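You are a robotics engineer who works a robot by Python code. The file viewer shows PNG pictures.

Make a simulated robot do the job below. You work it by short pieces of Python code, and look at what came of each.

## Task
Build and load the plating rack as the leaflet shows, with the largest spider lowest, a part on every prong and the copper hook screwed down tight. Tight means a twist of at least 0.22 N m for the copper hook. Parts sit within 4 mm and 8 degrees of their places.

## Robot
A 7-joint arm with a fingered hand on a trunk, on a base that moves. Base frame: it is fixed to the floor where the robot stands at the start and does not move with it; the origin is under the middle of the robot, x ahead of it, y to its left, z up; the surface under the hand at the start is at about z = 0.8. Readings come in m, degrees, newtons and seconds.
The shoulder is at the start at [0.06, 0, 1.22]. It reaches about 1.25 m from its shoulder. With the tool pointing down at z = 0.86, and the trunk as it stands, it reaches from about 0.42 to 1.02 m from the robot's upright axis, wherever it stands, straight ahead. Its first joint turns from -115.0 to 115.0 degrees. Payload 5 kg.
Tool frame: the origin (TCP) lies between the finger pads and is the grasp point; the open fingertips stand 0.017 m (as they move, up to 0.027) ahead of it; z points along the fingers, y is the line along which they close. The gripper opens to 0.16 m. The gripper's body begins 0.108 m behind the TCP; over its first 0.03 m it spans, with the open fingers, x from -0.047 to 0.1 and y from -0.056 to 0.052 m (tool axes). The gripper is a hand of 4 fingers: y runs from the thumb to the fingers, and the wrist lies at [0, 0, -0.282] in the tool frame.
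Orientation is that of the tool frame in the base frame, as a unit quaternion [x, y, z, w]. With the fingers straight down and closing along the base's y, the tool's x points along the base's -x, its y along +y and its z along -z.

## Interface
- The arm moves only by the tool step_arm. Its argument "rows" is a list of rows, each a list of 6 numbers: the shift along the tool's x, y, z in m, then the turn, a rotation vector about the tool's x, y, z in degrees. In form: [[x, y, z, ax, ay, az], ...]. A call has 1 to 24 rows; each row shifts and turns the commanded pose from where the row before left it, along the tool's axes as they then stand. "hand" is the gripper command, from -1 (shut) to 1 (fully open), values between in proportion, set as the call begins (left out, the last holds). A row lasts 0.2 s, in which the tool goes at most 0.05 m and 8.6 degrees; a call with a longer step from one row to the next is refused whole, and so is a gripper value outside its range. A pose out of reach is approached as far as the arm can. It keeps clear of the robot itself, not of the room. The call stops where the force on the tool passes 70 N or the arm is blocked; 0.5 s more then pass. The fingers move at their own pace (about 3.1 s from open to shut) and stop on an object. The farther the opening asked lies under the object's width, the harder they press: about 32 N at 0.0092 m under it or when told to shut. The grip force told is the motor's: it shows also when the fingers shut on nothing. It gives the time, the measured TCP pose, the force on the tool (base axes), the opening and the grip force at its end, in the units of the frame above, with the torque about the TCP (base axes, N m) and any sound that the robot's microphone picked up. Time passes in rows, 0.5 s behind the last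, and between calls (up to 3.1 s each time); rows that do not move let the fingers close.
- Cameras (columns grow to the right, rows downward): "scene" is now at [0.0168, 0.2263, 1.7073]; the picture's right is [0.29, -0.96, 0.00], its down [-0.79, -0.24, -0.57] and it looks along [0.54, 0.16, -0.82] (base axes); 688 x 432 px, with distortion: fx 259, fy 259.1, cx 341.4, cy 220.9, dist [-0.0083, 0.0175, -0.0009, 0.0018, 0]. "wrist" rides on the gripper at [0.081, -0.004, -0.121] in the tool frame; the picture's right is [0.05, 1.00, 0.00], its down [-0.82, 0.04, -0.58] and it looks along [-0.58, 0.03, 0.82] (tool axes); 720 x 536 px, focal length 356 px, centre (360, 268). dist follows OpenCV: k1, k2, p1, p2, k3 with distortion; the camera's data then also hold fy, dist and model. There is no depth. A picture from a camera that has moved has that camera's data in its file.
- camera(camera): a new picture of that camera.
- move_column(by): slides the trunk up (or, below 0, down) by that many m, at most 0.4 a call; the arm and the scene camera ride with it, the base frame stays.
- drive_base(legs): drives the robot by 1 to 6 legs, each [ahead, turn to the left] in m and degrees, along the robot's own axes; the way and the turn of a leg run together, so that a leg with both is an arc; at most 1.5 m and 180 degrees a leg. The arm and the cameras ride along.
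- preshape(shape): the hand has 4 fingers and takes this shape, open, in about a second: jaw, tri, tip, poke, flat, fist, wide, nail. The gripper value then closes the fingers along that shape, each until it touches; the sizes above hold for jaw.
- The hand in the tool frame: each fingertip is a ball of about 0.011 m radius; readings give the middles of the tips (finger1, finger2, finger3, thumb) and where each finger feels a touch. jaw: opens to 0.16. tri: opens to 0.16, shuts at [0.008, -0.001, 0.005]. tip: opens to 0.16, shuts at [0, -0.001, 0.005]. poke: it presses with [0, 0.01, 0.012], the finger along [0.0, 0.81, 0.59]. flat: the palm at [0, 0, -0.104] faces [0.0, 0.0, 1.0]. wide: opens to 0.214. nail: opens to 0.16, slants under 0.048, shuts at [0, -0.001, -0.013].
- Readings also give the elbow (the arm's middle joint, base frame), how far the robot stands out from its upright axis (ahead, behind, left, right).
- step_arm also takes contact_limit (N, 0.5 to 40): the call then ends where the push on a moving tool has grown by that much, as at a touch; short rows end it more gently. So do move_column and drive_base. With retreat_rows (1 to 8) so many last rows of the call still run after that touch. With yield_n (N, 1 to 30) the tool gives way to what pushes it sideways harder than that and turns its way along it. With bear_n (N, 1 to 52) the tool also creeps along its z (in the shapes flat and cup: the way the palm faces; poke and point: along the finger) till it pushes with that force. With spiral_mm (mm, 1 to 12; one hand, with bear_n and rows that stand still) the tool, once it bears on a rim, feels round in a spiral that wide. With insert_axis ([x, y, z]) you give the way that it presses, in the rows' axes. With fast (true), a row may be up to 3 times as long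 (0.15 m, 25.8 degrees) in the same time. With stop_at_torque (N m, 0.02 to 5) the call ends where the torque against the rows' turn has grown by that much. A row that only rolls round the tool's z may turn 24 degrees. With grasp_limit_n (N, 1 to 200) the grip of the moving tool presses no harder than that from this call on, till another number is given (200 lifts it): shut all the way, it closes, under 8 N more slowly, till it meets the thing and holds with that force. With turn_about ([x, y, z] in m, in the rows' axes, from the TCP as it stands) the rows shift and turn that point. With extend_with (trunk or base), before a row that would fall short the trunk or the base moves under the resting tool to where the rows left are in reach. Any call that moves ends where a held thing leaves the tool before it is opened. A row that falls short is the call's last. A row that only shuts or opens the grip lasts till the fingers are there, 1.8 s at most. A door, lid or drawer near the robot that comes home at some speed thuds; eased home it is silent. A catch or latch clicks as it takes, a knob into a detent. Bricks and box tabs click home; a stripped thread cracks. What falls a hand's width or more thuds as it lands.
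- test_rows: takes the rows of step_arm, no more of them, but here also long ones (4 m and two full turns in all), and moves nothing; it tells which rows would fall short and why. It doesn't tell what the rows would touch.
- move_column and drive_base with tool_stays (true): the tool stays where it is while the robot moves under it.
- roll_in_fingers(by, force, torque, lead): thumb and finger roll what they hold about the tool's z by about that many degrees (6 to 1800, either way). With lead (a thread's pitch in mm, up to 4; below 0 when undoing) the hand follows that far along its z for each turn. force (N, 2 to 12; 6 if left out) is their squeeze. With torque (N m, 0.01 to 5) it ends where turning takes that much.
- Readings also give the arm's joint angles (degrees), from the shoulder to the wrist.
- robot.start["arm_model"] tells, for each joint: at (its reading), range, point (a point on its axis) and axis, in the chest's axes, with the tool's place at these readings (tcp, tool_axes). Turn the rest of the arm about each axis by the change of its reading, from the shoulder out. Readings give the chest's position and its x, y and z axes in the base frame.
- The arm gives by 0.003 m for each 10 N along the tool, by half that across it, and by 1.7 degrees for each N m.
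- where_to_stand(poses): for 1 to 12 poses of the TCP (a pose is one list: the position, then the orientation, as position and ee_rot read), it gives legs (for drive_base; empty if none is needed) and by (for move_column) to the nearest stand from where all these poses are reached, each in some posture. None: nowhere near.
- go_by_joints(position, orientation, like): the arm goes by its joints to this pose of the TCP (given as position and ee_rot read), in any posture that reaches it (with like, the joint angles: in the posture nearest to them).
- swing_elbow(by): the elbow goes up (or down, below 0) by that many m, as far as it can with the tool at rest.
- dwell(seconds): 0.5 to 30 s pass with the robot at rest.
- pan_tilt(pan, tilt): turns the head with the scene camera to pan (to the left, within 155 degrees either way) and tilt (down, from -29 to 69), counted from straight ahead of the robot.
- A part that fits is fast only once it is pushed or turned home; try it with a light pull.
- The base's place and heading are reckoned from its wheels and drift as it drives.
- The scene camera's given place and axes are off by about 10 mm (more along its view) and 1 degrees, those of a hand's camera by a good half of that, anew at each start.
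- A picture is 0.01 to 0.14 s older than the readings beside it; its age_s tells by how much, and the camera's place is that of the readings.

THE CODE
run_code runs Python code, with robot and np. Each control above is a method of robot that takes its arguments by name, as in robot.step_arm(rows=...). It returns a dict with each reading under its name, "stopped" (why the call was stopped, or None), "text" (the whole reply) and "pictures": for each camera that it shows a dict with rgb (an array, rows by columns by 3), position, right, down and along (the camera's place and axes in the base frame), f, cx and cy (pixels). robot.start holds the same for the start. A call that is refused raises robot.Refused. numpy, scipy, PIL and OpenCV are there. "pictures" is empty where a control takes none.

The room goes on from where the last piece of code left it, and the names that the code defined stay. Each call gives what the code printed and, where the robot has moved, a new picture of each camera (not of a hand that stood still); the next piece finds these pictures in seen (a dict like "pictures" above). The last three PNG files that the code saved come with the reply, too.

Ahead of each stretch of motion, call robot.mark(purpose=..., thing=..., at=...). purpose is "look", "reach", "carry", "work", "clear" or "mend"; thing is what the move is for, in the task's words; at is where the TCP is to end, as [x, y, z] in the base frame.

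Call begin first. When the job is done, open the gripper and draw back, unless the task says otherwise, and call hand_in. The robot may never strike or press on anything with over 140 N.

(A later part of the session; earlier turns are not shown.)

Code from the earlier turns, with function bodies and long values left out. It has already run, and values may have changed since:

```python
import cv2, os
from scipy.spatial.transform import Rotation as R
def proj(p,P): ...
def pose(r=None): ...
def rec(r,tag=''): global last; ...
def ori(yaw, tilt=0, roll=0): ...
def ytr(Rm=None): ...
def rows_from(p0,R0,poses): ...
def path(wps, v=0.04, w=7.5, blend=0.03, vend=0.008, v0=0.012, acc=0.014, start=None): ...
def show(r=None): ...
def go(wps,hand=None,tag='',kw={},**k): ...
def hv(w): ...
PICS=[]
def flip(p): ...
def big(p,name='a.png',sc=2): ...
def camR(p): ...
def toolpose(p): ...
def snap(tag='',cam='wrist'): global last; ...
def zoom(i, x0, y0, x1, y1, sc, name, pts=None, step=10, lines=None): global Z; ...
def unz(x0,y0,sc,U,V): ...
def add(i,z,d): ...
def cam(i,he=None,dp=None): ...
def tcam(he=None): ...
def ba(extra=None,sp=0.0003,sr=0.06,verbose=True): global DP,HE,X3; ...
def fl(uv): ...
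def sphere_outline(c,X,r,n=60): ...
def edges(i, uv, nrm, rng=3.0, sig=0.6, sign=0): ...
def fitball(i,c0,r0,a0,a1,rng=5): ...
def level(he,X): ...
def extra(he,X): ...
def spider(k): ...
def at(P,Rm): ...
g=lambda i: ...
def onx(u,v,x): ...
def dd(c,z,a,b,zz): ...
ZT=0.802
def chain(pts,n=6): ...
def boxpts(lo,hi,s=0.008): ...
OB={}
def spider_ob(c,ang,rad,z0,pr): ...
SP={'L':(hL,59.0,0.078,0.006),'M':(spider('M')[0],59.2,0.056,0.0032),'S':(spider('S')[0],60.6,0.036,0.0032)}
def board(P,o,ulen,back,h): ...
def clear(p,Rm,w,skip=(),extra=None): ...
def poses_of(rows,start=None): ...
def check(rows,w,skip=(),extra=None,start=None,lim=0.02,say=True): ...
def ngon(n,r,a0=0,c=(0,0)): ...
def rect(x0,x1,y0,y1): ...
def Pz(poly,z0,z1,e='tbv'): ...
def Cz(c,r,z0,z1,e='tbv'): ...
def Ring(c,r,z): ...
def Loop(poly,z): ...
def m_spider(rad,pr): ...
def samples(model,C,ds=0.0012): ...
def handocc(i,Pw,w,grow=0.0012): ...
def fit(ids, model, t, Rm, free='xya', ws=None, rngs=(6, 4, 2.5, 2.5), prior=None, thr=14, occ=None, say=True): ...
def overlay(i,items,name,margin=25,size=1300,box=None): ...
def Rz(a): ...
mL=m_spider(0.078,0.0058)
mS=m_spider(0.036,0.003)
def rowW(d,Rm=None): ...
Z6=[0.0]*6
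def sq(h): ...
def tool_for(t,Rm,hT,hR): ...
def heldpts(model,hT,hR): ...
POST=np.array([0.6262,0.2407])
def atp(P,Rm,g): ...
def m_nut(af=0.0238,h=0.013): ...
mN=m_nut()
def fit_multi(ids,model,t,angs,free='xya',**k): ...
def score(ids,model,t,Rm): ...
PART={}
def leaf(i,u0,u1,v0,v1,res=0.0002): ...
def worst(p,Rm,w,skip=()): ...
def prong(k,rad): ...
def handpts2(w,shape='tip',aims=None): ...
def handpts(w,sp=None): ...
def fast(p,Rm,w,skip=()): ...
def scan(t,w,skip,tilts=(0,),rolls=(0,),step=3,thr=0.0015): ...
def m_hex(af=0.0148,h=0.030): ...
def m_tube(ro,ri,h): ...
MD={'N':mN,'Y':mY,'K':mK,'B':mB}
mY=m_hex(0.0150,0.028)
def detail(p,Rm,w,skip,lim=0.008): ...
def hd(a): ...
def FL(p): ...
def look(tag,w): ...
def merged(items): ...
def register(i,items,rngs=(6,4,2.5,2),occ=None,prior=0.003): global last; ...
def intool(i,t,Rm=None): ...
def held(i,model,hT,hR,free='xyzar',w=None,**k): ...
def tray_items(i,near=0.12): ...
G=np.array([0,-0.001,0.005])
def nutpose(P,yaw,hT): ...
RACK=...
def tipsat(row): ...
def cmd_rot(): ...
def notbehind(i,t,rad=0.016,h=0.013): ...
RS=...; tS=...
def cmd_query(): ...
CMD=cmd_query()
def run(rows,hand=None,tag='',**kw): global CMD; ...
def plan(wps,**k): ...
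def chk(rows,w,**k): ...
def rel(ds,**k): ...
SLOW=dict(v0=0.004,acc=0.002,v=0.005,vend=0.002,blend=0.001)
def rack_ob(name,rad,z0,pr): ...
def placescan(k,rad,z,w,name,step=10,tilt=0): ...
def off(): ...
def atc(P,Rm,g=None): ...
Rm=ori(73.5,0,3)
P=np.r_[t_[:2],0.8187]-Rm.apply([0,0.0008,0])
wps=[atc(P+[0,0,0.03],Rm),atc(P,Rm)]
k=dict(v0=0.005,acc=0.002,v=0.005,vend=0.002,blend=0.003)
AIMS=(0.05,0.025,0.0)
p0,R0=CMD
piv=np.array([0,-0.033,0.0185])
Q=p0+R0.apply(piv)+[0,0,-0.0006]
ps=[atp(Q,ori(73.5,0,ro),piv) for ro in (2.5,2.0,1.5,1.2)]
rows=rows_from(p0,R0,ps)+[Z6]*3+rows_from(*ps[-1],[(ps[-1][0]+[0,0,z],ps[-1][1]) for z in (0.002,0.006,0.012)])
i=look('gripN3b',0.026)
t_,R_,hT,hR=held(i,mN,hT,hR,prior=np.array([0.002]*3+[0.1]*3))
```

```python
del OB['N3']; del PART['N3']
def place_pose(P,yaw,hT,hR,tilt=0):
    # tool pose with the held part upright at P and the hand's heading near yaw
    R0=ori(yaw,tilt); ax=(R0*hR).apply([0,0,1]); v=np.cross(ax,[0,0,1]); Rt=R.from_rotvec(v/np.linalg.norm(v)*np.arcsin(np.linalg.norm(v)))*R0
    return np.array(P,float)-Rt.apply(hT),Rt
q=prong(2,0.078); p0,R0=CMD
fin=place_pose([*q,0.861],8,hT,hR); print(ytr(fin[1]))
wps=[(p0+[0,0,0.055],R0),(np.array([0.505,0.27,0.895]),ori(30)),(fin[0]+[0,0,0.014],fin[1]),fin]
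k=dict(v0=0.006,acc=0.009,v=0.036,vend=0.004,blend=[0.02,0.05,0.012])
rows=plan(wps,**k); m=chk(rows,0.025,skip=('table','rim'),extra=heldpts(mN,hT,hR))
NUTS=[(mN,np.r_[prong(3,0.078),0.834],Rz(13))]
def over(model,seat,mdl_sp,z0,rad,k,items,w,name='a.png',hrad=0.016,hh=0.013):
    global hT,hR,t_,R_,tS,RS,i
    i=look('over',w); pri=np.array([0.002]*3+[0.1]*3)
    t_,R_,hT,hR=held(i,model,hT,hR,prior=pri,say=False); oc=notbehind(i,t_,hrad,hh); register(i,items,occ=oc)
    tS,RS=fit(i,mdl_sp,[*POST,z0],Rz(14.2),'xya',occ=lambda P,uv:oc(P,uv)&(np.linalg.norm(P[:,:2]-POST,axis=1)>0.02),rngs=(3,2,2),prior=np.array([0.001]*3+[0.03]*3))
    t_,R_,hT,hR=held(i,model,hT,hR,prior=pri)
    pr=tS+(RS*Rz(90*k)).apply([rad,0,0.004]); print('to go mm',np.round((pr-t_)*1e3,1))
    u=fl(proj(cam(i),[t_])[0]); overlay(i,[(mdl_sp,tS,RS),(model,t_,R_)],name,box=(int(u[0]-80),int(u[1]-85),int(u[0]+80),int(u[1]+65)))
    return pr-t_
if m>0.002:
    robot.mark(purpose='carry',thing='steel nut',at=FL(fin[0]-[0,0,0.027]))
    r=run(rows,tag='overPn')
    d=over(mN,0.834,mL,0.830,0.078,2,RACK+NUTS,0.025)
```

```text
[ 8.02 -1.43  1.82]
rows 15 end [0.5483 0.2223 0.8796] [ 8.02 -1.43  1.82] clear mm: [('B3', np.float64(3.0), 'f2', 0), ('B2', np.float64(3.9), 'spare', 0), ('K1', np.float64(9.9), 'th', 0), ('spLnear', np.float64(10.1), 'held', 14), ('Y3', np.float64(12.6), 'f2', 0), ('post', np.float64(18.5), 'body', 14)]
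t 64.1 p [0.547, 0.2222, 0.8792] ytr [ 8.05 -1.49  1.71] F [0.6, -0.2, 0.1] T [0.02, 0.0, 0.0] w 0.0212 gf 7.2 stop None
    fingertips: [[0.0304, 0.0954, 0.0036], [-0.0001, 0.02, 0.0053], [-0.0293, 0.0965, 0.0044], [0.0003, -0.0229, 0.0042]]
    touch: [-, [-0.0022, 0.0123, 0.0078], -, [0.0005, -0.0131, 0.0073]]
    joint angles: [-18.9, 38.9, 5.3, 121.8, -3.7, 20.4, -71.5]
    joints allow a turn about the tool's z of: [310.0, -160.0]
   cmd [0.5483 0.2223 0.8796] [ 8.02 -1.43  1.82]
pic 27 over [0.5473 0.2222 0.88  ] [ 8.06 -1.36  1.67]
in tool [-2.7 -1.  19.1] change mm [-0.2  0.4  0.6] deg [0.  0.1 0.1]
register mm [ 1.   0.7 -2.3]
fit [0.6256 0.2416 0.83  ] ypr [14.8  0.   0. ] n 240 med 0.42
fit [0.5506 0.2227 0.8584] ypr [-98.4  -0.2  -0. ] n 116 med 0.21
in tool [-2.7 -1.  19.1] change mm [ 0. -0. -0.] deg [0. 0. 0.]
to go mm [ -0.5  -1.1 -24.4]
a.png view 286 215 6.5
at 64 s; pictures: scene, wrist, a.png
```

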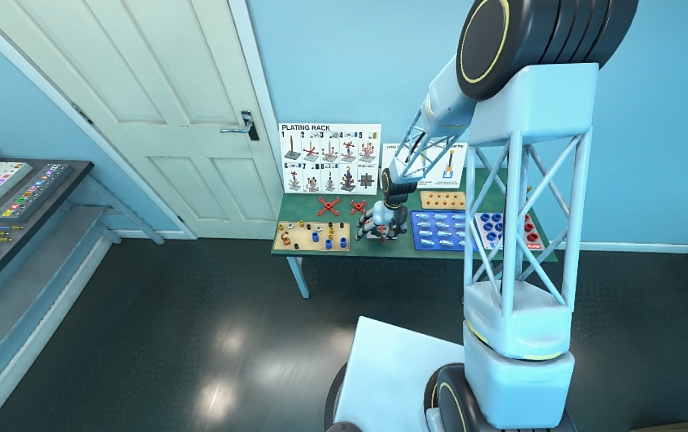

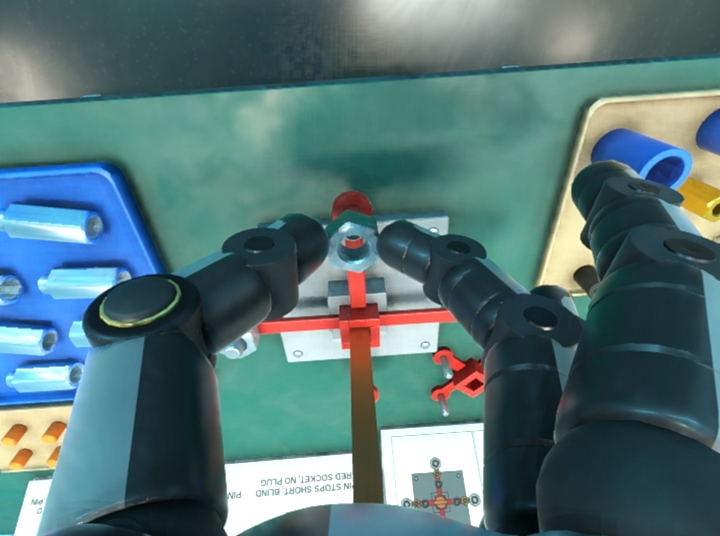

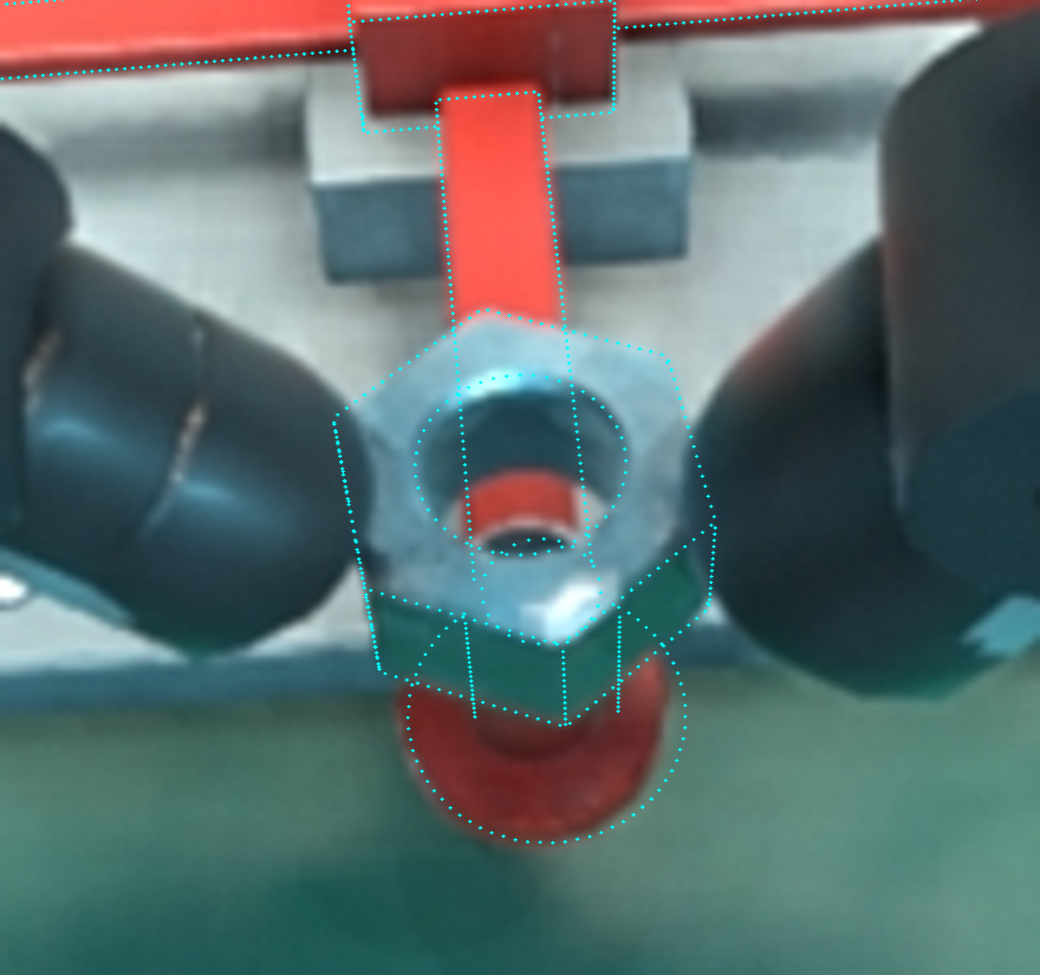

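```python
def prong_fit(i,mdl_sp,z0,rad,k,pr_r,oc,init=None):
    far=lambda P,uv:oc(P,uv)&(np.linalg.norm(P[:,:2]-POST,axis=1)>0.02)
    tS,RS=fit(i,mdl_sp,[*POST,z0],init or Rz(14.2),'xyzar',occ=far,rngs=(5,3,2,2),prior=np.array([0.0006,0.0006,0.0006,0.03,0.03,0.03]))
    Rk=RS*Rz(90*k); c=tS+Rk.apply([rad,0,0])
    loc=[Pz(rect(-0.03,-pr_r,-0.005,0.005),0,0.004,'t'),Cz((0,0),pr_r+0.0052,0,0.004,'tb'),Cz((0,0),pr_r,0.004,0.021,'vb'),Cz((0,0),pr_r*0.76,0.021,0.0245,'t')]
    c2,_=fit(i,loc,c,Rk,'xy',occ=oc,rngs=(3,2,2),prior=np.array([0.001]*6),thr=10)
    print('local shift mm',np.round((c2-c)*1e3,1))
    return tS,RS,c2,Rk,loc
def occl(i,model,t,Rm,grow=2.0):
    P=np.concatenate([np.c_[s['poly'],np.full(len(s['poly']),z)] for s in model if s['k']!='r' for z in (s['z0'],s['z1'])])
    hull=cv2.convexHull(proj(cam(i),Rm.apply(P)+t).astype(np.float32))
    return lambda P,uv:np.array([cv2.pointPolygonTest(hull,(float(u),float(v)),True)<-grow for u,v in uv])
oc=occl(i,mN,t_,R_)
tS,RS,c2,Rk,loc=prong_fit(i,mL,0.830,0.078,2,0.0056,oc)
print('top',c2+Rk.apply([0,0,0.0245])-t_,'seat',c2+Rk.apply([0,0,0.004])-t_)
overlay(i,[(loc,c2,Rk),(mN,t_,R_)],'a.png',margin=15); overlay(i,[(mL,tS,RS)],'b.png')
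```

```text
fit [0.6249 0.2415 0.8317] ypr [14.7  1.5  1.3] n 257 med 0.2
fit [0.5494 0.2226 0.8337] ypr [-165.3   -1.5   -1.3] n 46 med 0.18
local shift mm [-0.   0.9  0. ]
top [-0.00043295 -0.00048643 -0.00020578] seat [-0.00107139 -0.0001747  -0.02069346]
a.png view 321 247 8.705
b.png view 194 88 3.495
at 64 s; pictures: a.png, b.png
```

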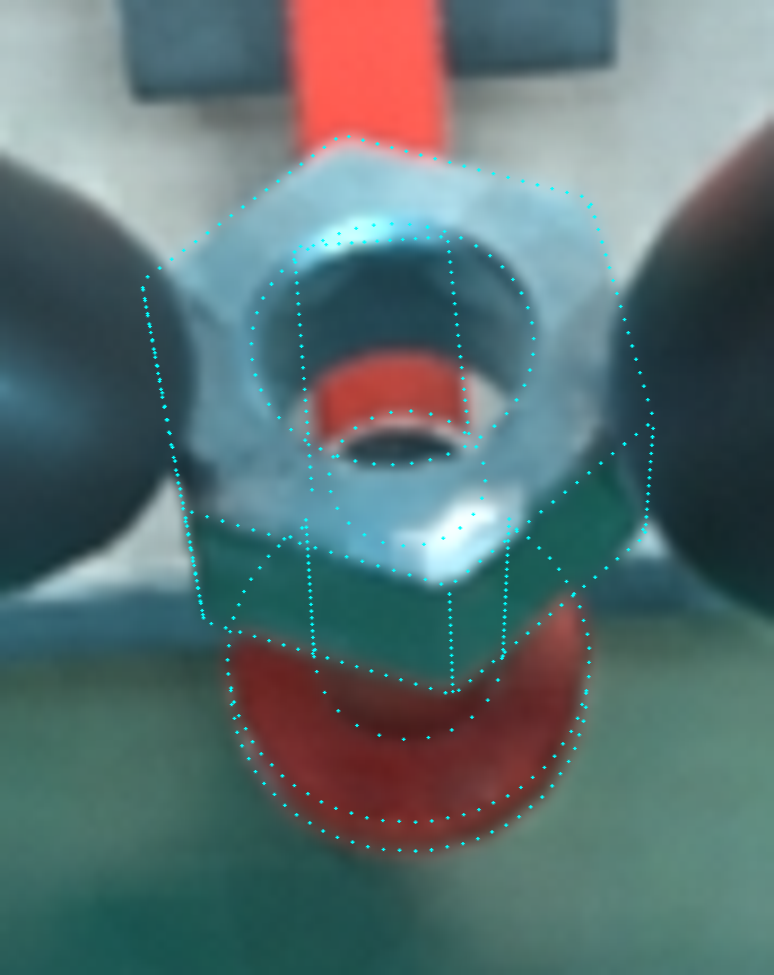

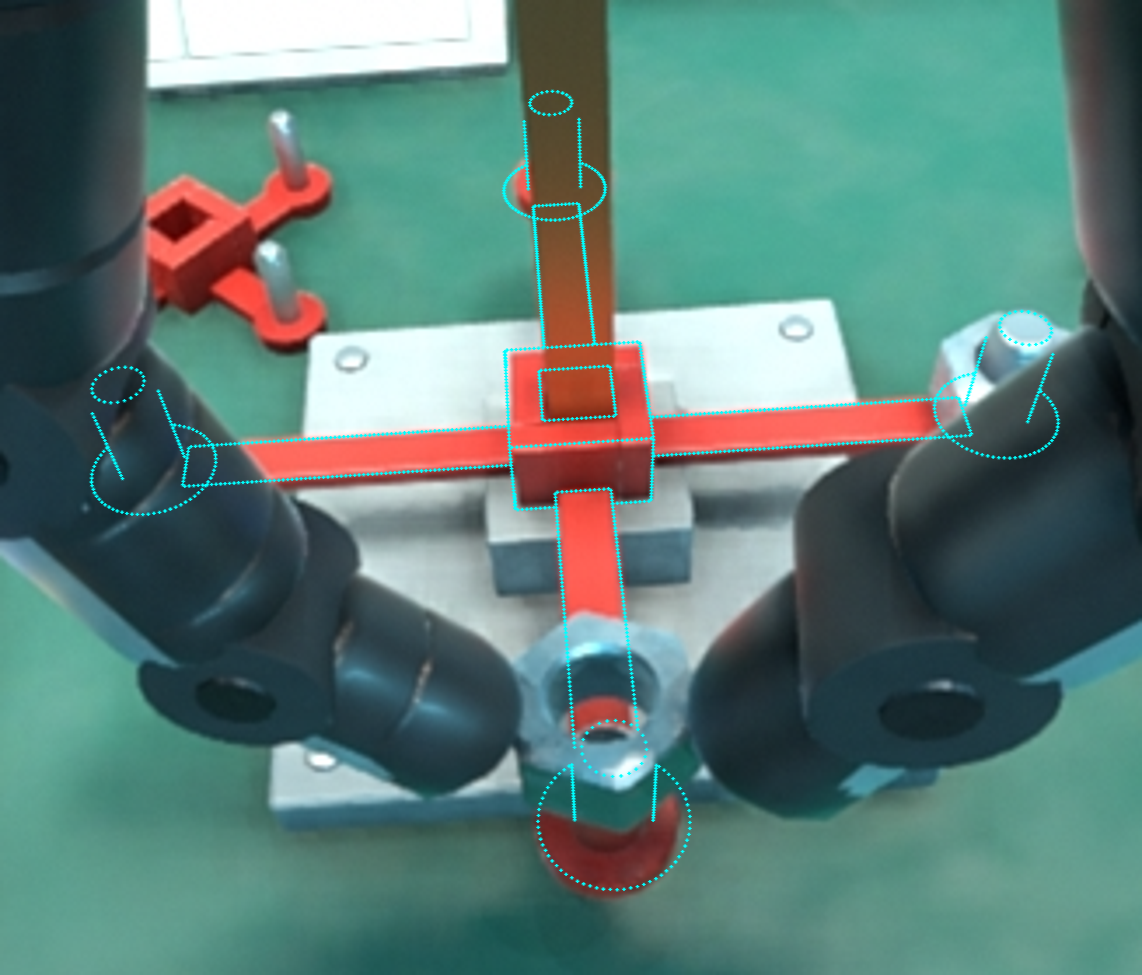

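```python
def seat(d,model,items,w,extra=0.0015,lim=2.5):
    global t_,R_,hT,hR,i
    r=run(rel([[d[0],d[1],-0.001],[d[0],d[1],d[2]-extra]],**SLOW),contact_limit=lim,tag='seat')
    i=look('seat',w); pri=np.array([0.002]*3+[0.1]*3)
    t_,R_,hT,hR=held(i,model,hT,hR,prior=pri,say=False); register(i,items,occ=occl(i,model,t_,R_))
    t_,R_,hT,hR=held(i,model,hT,hR,prior=pri)
    overlay(i,[(model,t_,R_)],'a.png',margin=50); return r
r=seat([-0.0006,-0.0002,-0.0244],mN,[RACK[1]],0.025)
```

```text
t 65.7 p [0.5485, 0.2231, 0.8543] ytr [ 8.17 -1.37  1.71] F [0.0, -0.4, 0.3] T [0.0, -0.01, 0.0] w 0.0212 gf 6.9 stop None
    fingertips: [[0.0304, 0.0954, 0.0036], [-0.0001, 0.02, 0.0053], [-0.0293, 0.0965, 0.0044], [0.0003, -0.0229, 0.0042]]
    touch: [-, [-0.0021, 0.0113, 0.0075], -, [0.0, -0.0136, 0.0067]]
    joint angles: [-19.3, 41.6, 5.0, 121.3, -4.1, 18.1, -71.2]
    joints allow a turn about the tool's z of: [310.0, -160.0]
   cmd [0.5477 0.2221 0.8537] [ 8.02 -1.43  1.82]
pic 28 seat [0.5477 0.2232 0.8554] [ 8.19 -1.48  1.65]
in tool [-3.  -1.4 18.9] change mm [-0.2 -0.4 -0.3] deg [ 1.9 -1.6 -1. ]
register mm [ 1.1  0.4 -1.5]
fit [0.5513 0.223  0.835 ] ypr [-97.2  -2.    2. ] n 90 med 0.35
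in tool [-2.9 -1.5 18.8] change mm [ 0.  -0.1 -0.1] deg [ 0.4 -0.  -0. ]
a.png view 286 211 5.945
at 66 s; pictures: scene, wrist, a.png
```

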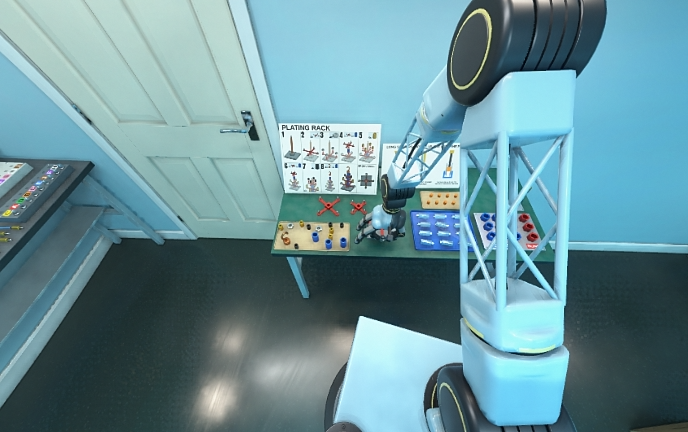

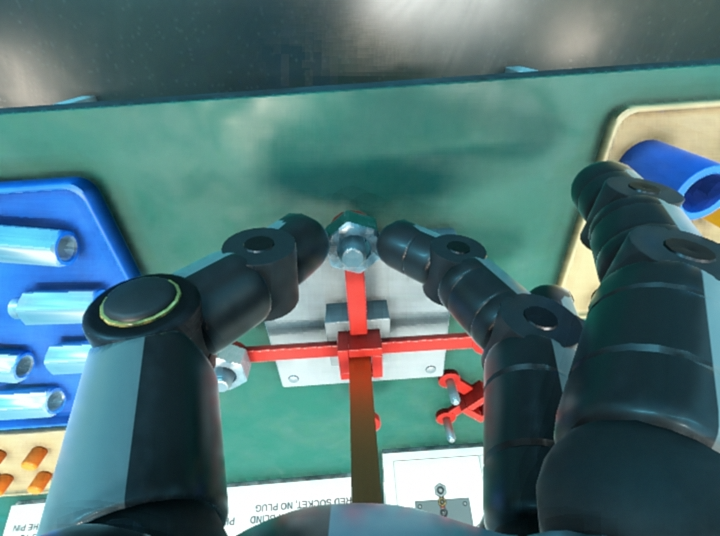

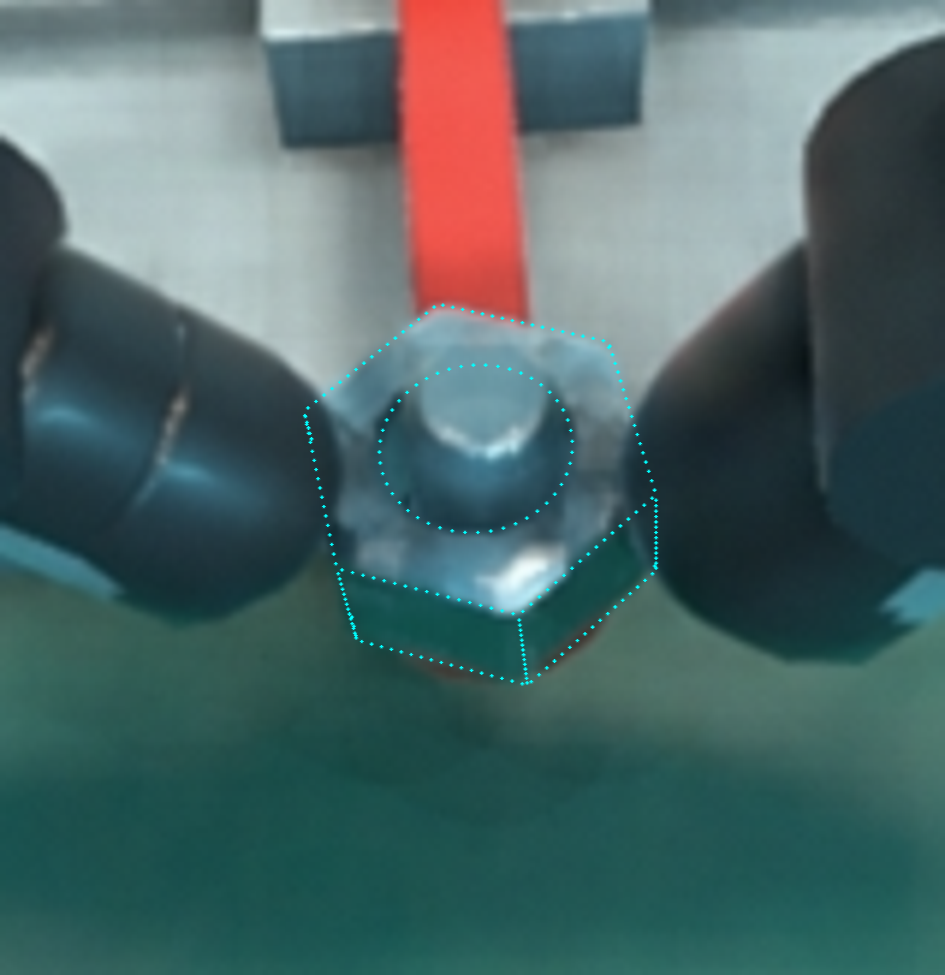

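```python
OB['nut_near']=[(*prong(2,0.078),0.0135,0.834,0.8475)]; NUTS.append((mN,np.r_[prong(2,0.078),0.834],Rz(22)))
def next_pick(name,thing,prev,yaw,w,via,zh=0.863,zg=0.818,up=0.04,tilt=0,roll=0,skip=(),thr=0.002,ztop=0.90,dry=False):
    global i,t_,R_
    p0,R0=CMD; t=PART[name][0]; Rm=ori(yaw,tilt,roll)
    wps=[(p0+[0,0,up],R0)]+via+[at([t[0],t[1],ztop],Rm),at([t[0],t[1],zh],Rm)]
    rows=plan(wps,v0=0.006,acc=0.01,v=0.04,vend=0.005,blend=[0.015]+[0.06]*len(via)+[0.025])
    m=chk(rows,w,skip=skip); print(detail(*at([t[0],t[1],zg],Rm),w,(name,'table')))
    if m<thr or dry: print('NOT MOVED'); return
    robot.mark(purpose='clear',thing=prev,at=FL(p0+[0,0,up]))
    r=run([Z6],hand=hv(w),tag='open')
    robot.mark(purpose='reach',thing=thing,at=FL(at([t[0],t[1],zg],Rm)[0]))
    r=run(rows,tag='over'+name); i=look('over'+name,w); register(i,tray_items(i))
    t_,R_=fit(i,MD[name[0]],*PART[name],'xya' if name[0] in 'NY' else 'xy',rngs=(4,3,2)); overlay(i,tray_items(i,0.08),'a.png')
next_pick('N1','steel nut','steel nut',-10.5,0.032,[(np.array([0.52,0.33,0.905]),ori(2))],skip=('nut_near','spLnear','spL'))
```

```text
rows 16 end [0.5235 0.6047 0.868 ] [-10.5  -0.    0. ] clear mm: [('Y1', np.float64(17.9), 'th', 15), ('post', np.float64(18.6), 'body', 0)]
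[('rim', np.float64(4.5), 'f2'), ('Y1', np.float64(4.8), 'th'), ('Y4', np.float64(6.6), 'f2')]
t 67.2 p [0.5486, 0.2232, 0.8541] ytr [ 8.17 -1.37  1.71] F [0.3, 0.1, -0.6] T [0.0, 0.0, 0.0] w 0.0316 gf 0.0 stop None
    mean force: [0.0, 0.02, 0.14]
    fingertips: [[0.0303, 0.1182, -0.0093], [-0.0009, 0.0258, 0.0061], [-0.0298, 0.1156, -0.0076], [-0.0001, -0.0291, 0.0042]]
    joint angles: [-19.3, 41.7, 5.0, 121.3, -4.1, 18.1, -71.2]
    joints allow a turn about the tool's z of: [310.0, -160.0]
   cmd [0.5477 0.2221 0.8537] [ 8.02 -1.43  1.82]
t 70.9 p [0.5245, 0.6046, 0.8677] ytr [-10.33  -0.1   -0.12] F [-0.8, 0.2, -0.1] T [0.01, 0.02, 0.01] w 0.0316 gf 0.0 stop None
    fingertips: [[0.0303, 0.125, -0.0153], [-0.0009, 0.0258, 0.0061], [-0.0292, 0.1253, -0.0155], [-0.0001, -0.0291, 0.0042]]
    joint angles: [-54.6, 54.7, -3.1, 85.2, 3.9, 40.3, -29.8]
    joints allow a turn about the tool's z of: [240.0, -180.0]
   cmd [0.5235 0.6047 0.868 ] [-10.5  -0.    0. ]
pic 29 overN1 [0.5225 0.605  0.8673] [-10.47   0.06  -0.04]
register mm [ 1.8 -0.6  0.9]
fit [0.5235 0.6036 0.8055] ypr [49.6  0.   0. ] n 126 med 0.26
a.png view 260 242 4.676
at 71 s; pictures: scene, wrist, a.png
```

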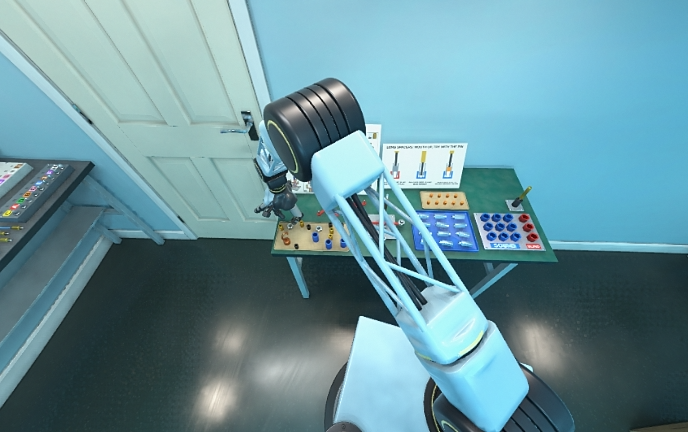

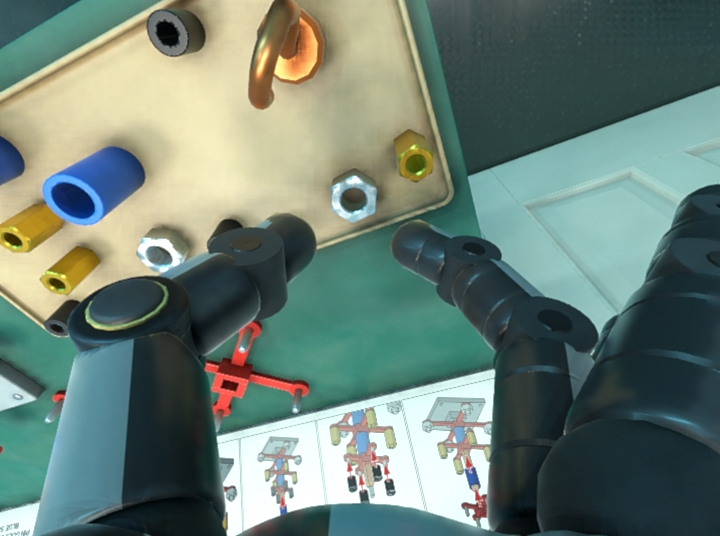

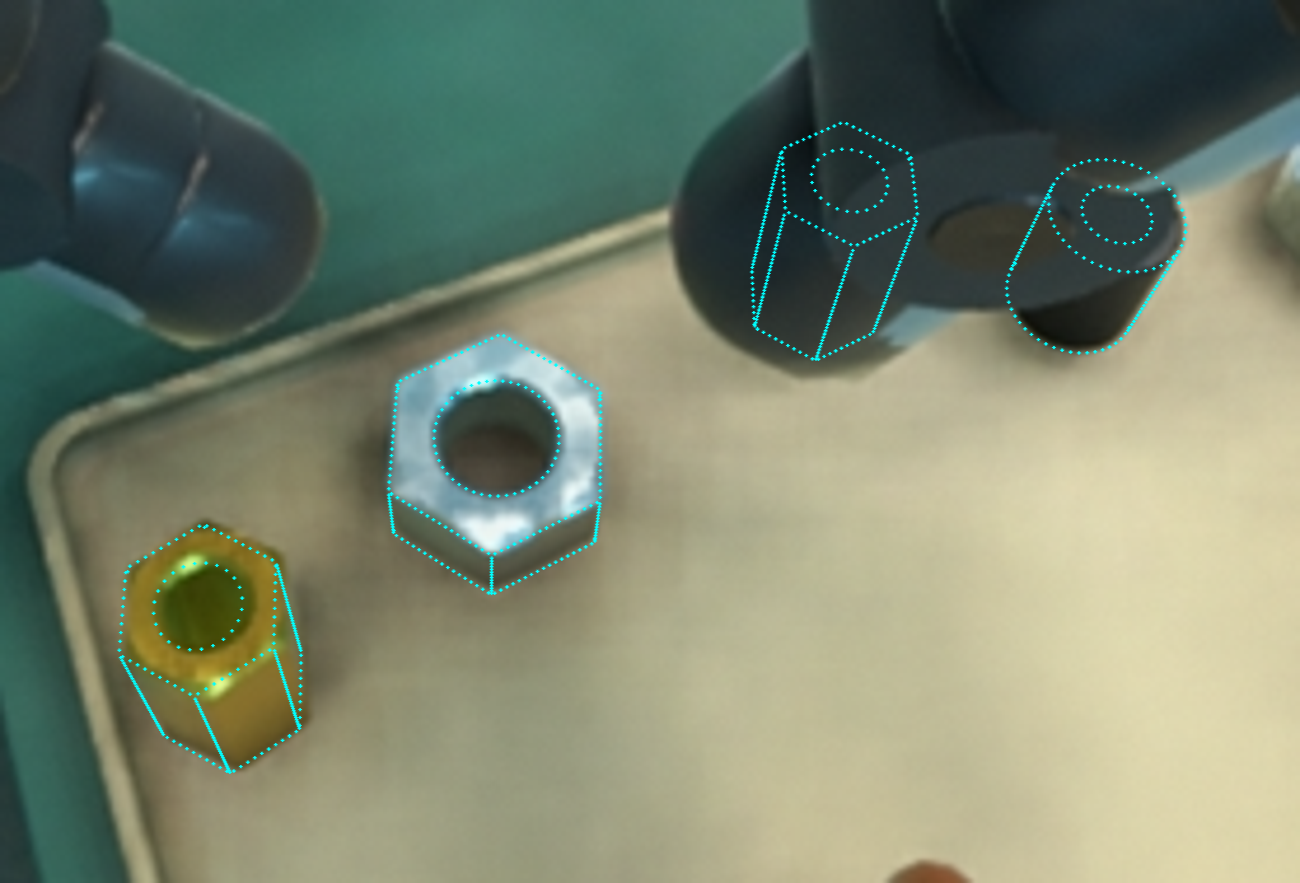

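```python
def down(name,Rm,w,zg,lim=2,dy=0.0,thr=0.0015):
    global i,t_,R_,AIMS
    P=np.r_[t_[:2],zg]+Rm.apply([0,dy,0]); z0=pose()[0][2]-0.005
    rows=plan([atc(P+[0,0,(z0-zg)*0.6],Rm),atc(P,Rm)],v0=0.005,acc=0.002,v=0.005,vend=0.002,blend=0.003)
    AIMS=(0.05,); m=chk(rows,w,skip=(name,'table')); AIMS=(0.05,0.025,0.0)
    if m<thr: print('NOT MOVED'); return False
    r=run(rows,contact_limit=lim,tag='down'+name)
    i=look('down'+name,w); register(i,tray_items(i))
    t_,R_=fit(i,MD[name[0]],t_,R_,'xya' if name[0] in 'NY' else 'xy',rngs=(4,3,2)); g=intool(i,np.r_[t_[:2],zg])[0]; print('grip point in tool',np.round(g*1e3,1))
    overlay(i,[(MD[name[0]],t_,R_)],'a.png',margin=60)
    return np.linalg.norm(g-G)<0.0025
def grip(name,width,n=7):
    global i,t_,R_,hT,hR
    r=run([Z6,Z6],hand=hv(max(0,width-0.009)),grasp_limit_n=n,tag='grip'+name)
    i=look('grip'+name,width); register(i,[it for it in tray_items(i) if it[1] is not PART[name][0]] or tray_items(i))
    hT,hR=intool(i,t_,R_); t_,R_,hT,hR=held(i,MD[name[0]],hT,hR,'xyzar' if name[0] in 'NY' else 'xyzr',prior=np.array([0.002,0.002,0.0005,0.05,0.05,0.2]))
    overlay(i,[(MD[name[0]],t_,R_)],'b.png',margin=60)
if down('N1',ori(-10.4),0.032,0.8172): grip('N1',0.024)
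```

```text
rows 10 end [0.523  0.6049 0.8221] [-10.4  -0.    0. ] clear mm: [('rim', np.float64(4.6), 'f2', 9), ('Y1', np.float64(5.2), 'th', 9), ('Y4', np.float64(6.0), 'f2', 6)]
t 73.7 p [0.5219, 0.6045, 0.8217] ytr [-1.033e+01 -1.100e-01 -1.000e-02] F [-0.1, -0.3, 1.0] T [-0.01, 0.0, 0.01] w 0.0318 gf 0.2 stop stopped in row 10: the force on the tool changed by as much as was asked; the commanded pose now lies on the row's line, as far along as the tool got
    fingertips: [[0.0303, 0.125, -0.0153], [-0.0009, 0.0258, 0.0061], [-0.0292, 0.1253, -0.0155], [-0.0001, -0.0291, 0.0042]]
    touch: [-, [0.0004, 0.0251, 0.0189], -, [0.0013, -0.0318, 0.0185]]
    joint angles: [-54.9, 58.4, -3.6, 84.3, 5.0, 37.5, -30.5]
    joints allow a turn about the tool's z of: [240.0, -180.0]
    stopped in row 10: the force on the tool changed by as much as was asked; the commanded pose now lies on the row's line, as far along as the tool got
   cmd [0.5228 0.6047 0.823 ] [-10.39  -0.02  -0.  ]
pic 30 downN1 [0.5223 0.6051 0.8233] [-10.38   0.04  -0.07]
register mm [ 1.3 -0.5  0.4]
fit [0.5235 0.6037 0.8055] ypr [49.8  0.   0. ] n 112 med 0.32
grip point in tool [-0.1 -0.9  6.4]
a.png view 277 205 5.27
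t 74.6 p [0.5219, 0.6045, 0.822] ytr [-10.33  -0.1   -0.12] F [0.5, -0.4, 0.5] T [-0.03, -0.03, -0.03] w 0.0208 gf 6.5 stop None
    mean force: [-0.06, -0.24, 1.17]
    fingertips: [[0.0306, 0.1242, -0.0141], [-0.0002, 0.0191, 0.0062], [-0.0298, 0.1241, -0.0141], [0.0002, -0.0226, 0.0036]]
    touch: [-, [-0.0002, 0.0118, 0.0069], -, [0.0004, -0.016, 0.0094]]
    joint angles: [-54.9, 58.4, -3.6, 84.2, 4.9, 37.5, -30.5]
    joints allow a turn about the tool's z of: [240.0, -180.0]
   cmd [0.5228 0.6047 0.823 ] [-10.39  -0.02  -0.  ]
pic 31 gripN1 [0.5223 0.6051 0.8235] [-10.38   0.04  -0.11]
register mm [ 1.3 -0.   1.7]
fit [0.5239 0.6045 0.8071] ypr [50.3 -1.9 -1. ] n 98 med 0.18
in tool [-0.4 -0.5 18.1] change mm [-0.2  0.8 -1.6] deg [-1.1 -1.8 -0.6]
b.png view 277 204 5.242
at 75 s; pictures: scene, wrist, a.png, b.png
```

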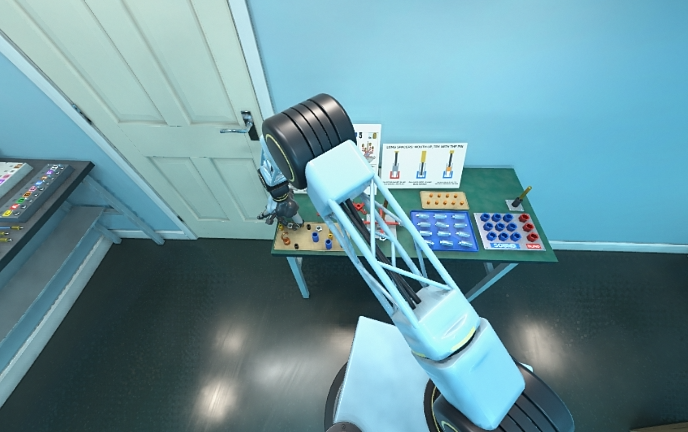

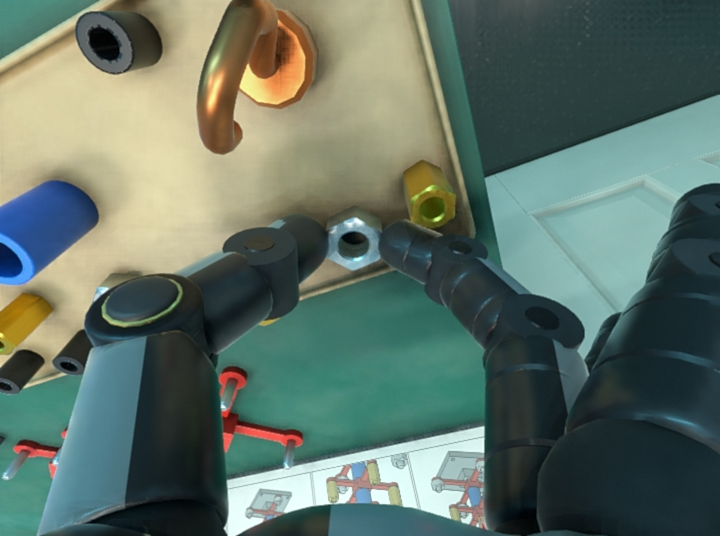

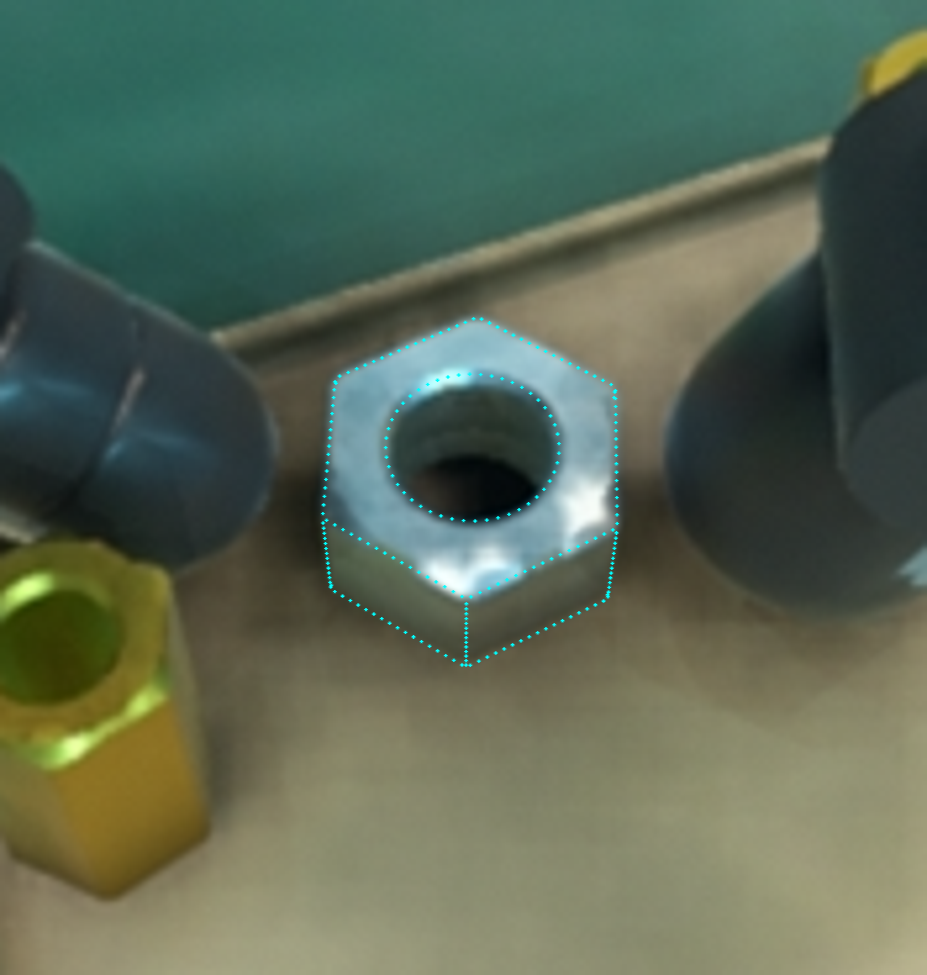

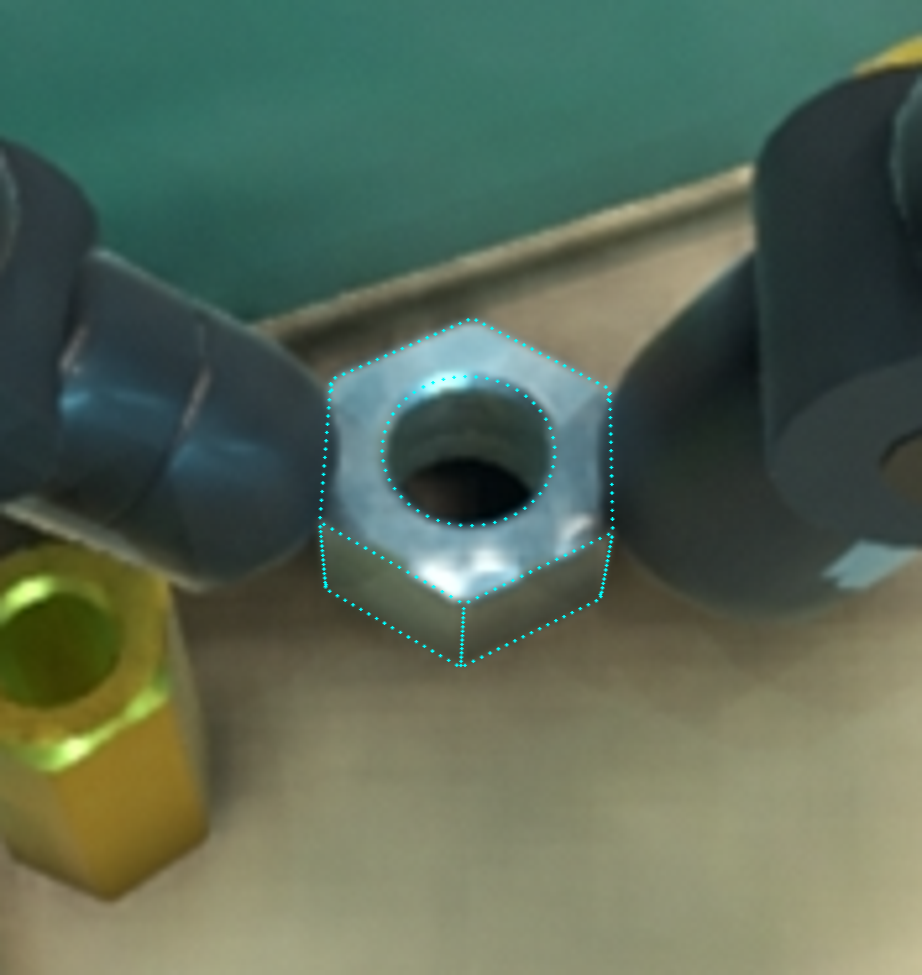

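```python
def over(model,mdl_sp,z0,rad,k,pr_r,items,w):
    global hT,hR,t_,R_,tS,RS,i
    i=look('over',w); pri=np.array([0.002,0.002,0.0007,0.05,0.05,0.2]); fr='xyzar' if model is mN or model is mY else 'xyzr'
    t_,R_,hT,hR=held(i,model,hT,hR,fr,prior=pri,say=False); oc=occl(i,model,t_,R_); register(i,items,occ=oc)
    t_,R_,hT,hR=held(i,model,hT,hR,fr,prior=pri)
    tS,RS,c2,Rk,loc=prong_fit(i,mdl_sp,z0,rad,k,pr_r,oc)
    dt=c2+Rk.apply([0,0,0.0245])-t_; ds=c2+Rk.apply([0,0,0.004])-t_; print('top mm',np.round(dt*1e3,1),'seat mm',np.round(ds*1e3,1))
    overlay(i,[(loc,c2,Rk),(model,t_,R_)],'a.png',margin=15); overlay(i,[(mdl_sp,tS,RS)],'b.png',size=1000)
    return dt,ds
def carry(name,thing,q,zseat,zhover,yaw,via,w,up=0.06,thr=0.002,skip=('table','rim'),tilt=0,zapp=0.016):
    global hT,hR
    p0,R0=CMD; hR=R0.inv()*Rz(R_.as_euler('ZYX',degrees=True)[0]); model=MD[name[0]]
    OB.pop(name,None); PART.pop(name,None)
    Rt=Rz(yaw-ytr(R0)[0])*R0; fin=(np.r_[q,zhover]-Rt.apply(hT),Rt)
    wps=[(p0+[0,0,up],R0)]+[(np.array(a,float),Rz(y-ytr(R0)[0])*R0) for a,y in via]+[(fin[0]+[0,0,zapp],Rt),fin]
    rows=plan(wps,v0=0.006,acc=0.009,v=0.038,vend=0.004,blend=[0.02]+[0.06]*len(via)+[zapp*0.8])
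    m=chk(rows,w,skip=skip,extra=heldpts(model,hT,hR)); print('at seat',detail(fin[0]+[0,0,zseat-zhover],Rt,w+0.006,('table',),0.012))
    if m<thr: print('NOT MOVED'); return False
    robot.mark(purpose='carry',thing=thing,at=FL(fin[0]+[0,0,zseat-zhover]))
    r=run(rows,tag='carry'+name); return not r['stopped']
R_=Rz(49.8)
if carry('N1','steel nut',prong(1,0.078),0.834,0.864,-47,[([0.57,0.43,0.905],-38)],0.024):
    dt,ds=over(mN,mL,0.830,0.078,1,0.0056,[RACK[1],(mS,np.r_[SP['S'][0][:2],ZT],Rz(SP['S'][1]))],0.024)
```

```text
rows 14 end [0.6075 0.317  0.8821] [-4.7e+01 -2.0e-02 -0.0e+00] clear mm: [('Y4', np.float64(5.5), 'f2', 0), ('Y1', np.float64(6.7), 'th', 0), ('post', np.float64(10.2), 'body', 12), ('spLleft', np.float64(12.3), 'held', 13)]
at seat [('spL', np.float64(7.3), 'f2'), ('spLleft', np.float64(8.2), 'th'), ('post', np.float64(10.2), 'body')]
t 77.9 p [0.6071, 0.3153, 0.8833] ytr [-46.77   0.09  -0.21] F [-0.4, -0.6, -0.5] T [0.04, -0.01, -0.02] w 0.0213 gf 6.8 stop None
    fingertips: [[0.0304, 0.1024, 0.0019], [-0.0002, 0.0191, 0.0062], [-0.0297, 0.0989, 0.0034], [0.0002, -0.0226, 0.0036]]
    touch: [-, [-0.0001, 0.0115, 0.0055], -, [-0.0001, -0.0124, 0.0061]]
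    joint angles: [-37.6, 44.1, -9.6, 108.0, 13.5, 29.1, -24.3]
    joints allow a turn about the tool's z of: [240.0, -210.0]
   cmd [0.6075 0.317  0.8821] [-4.7e+01 -2.0e-02 -0.0e+00]
pic 32 over [0.6062 0.3155 0.8829] [-46.85   0.26  -0.21]
in tool [-0.7 -0.6 18. ] change mm [-0.3 -0.1 -0. ] deg [-1.3 -2.1 -0.8]
register mm [ 1.5  0.4 -0.6]
fit [0.6078 0.3148 0.8642] ypr [13.5 -2.1 -1.6] n 103 med 0.23
in tool [-0.8 -0.7 18.1] change mm [-0.1 -0.1  0.1] deg [ 0.1 -0.1  0.7]
fit [0.6267 0.2411 0.8307] ypr [13.4 -0.7  0. ] n 430 med 0.41
fit [0.6087 0.3168 0.8307] ypr [103.4  -0.   -0.7] n 70 med 0.18
local shift mm [ 0.  -0.2  0. ]
top mm [ 0.6  1.9 -9. ] seat mm [  0.8   1.9 -29.5]
a.png view 322 248 8.058
b.png view 286 118 2.896
at 78 s; pictures: scene, wrist, a.png, b.png
```

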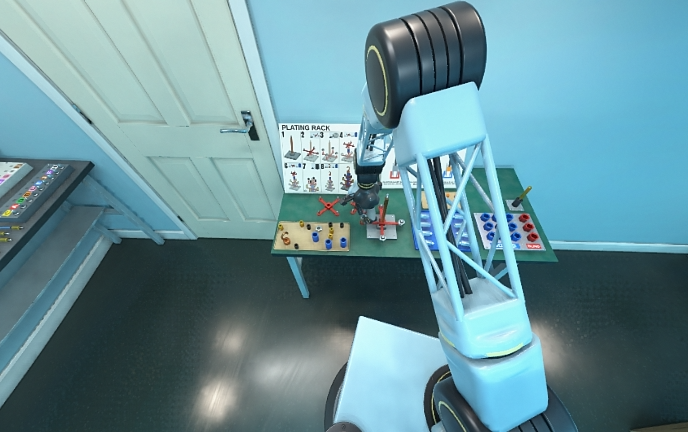

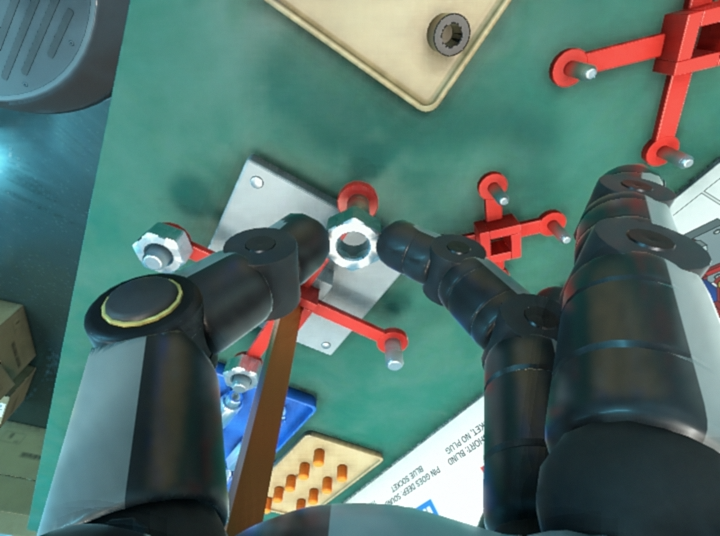

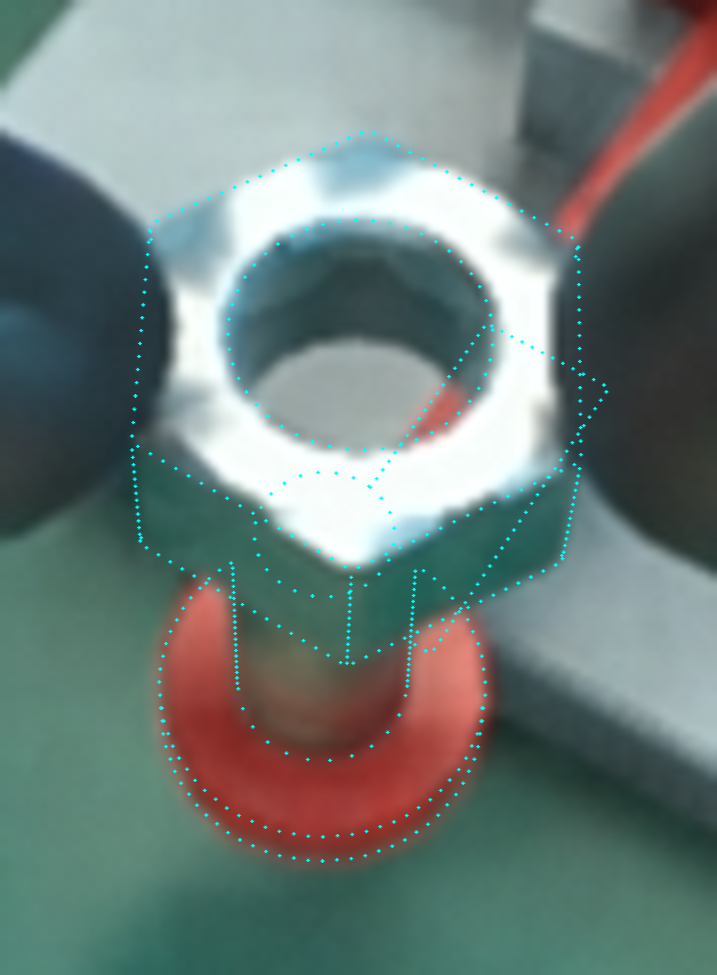

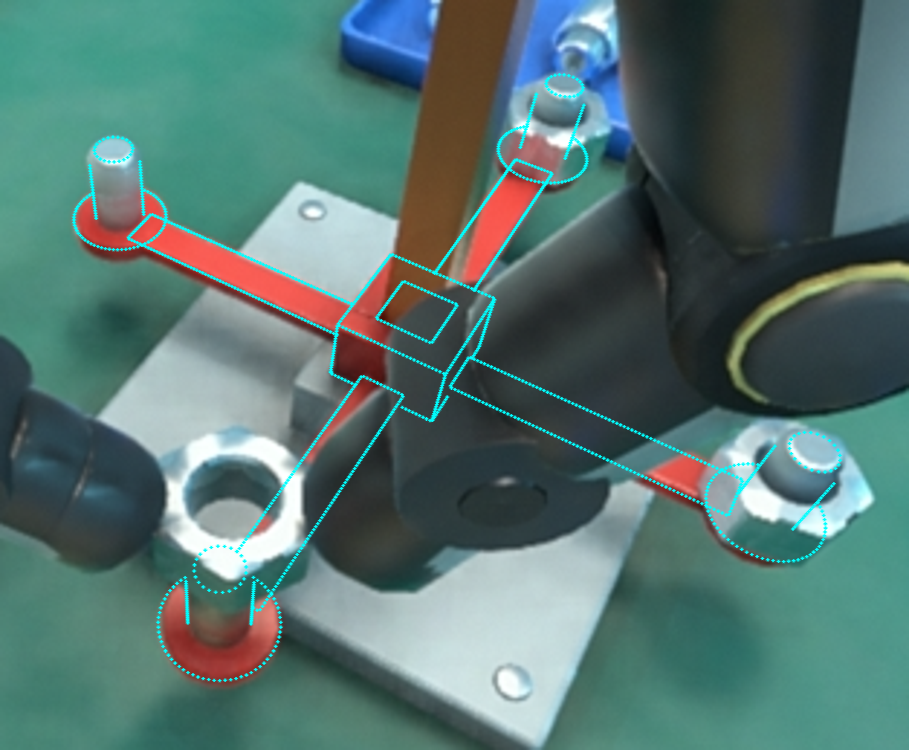

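```python
r=seat([0.0008,0.0017,-0.0300],mN,[RACK[1]],0.024)
```

```text
t 80.4 p [0.6092, 0.3199, 0.851] ytr [-46.92   0.2   -0.16] F [-0.2, 0.1, 1.5] T [0.0, 0.03, -0.01] w 0.0213 gf 7.2 stop stopped in row 8: the force on the tool changed by as much as was asked; the commanded pose now lies on the row's line, as far along as the tool got
    fingertips: [[0.0304, 0.1024, 0.0019], [-0.0002, 0.0191, 0.0062], [-0.0297, 0.0989, 0.0034], [0.0002, -0.0226, 0.0036]]
    touch: [-, [-0.0009, 0.0104, 0.0067], -, [-0.0002, -0.0133, 0.0052]]
    joint angles: [-37.1, 47.4, -8.7, 107.0, 13.8, 26.8, -24.3]
    joints allow a turn about the tool's z of: [240.0, -210.0]
    stopped in row 8: the force on the tool changed by as much as was asked; the commanded pose now lies on the row's line, as far along as the tool got
   cmd [0.6081 0.3191 0.851 ] [-46.99  -0.     0.  ]
pic 33 seat [0.6083 0.3193 0.8511] [-46.73   0.24  -0.2 ]
in tool [-1.  -1.  17.2] change mm [-0.3 -0.3 -0.9] deg [ 1.2 -2.5  0.2]
register mm [ 0.9 -0.9 -1.3]
fit [0.6091 0.3168 0.8328] ypr [13.2 -2.2 -4.5] n 99 med 0.23
in tool [-1.  -1.1 17.1] change mm [ 0.1 -0.  -0.1] deg [0.1 0.  0.2]
a.png view 287 212 5.873
at 80 s; pictures: scene, wrist, a.png
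```

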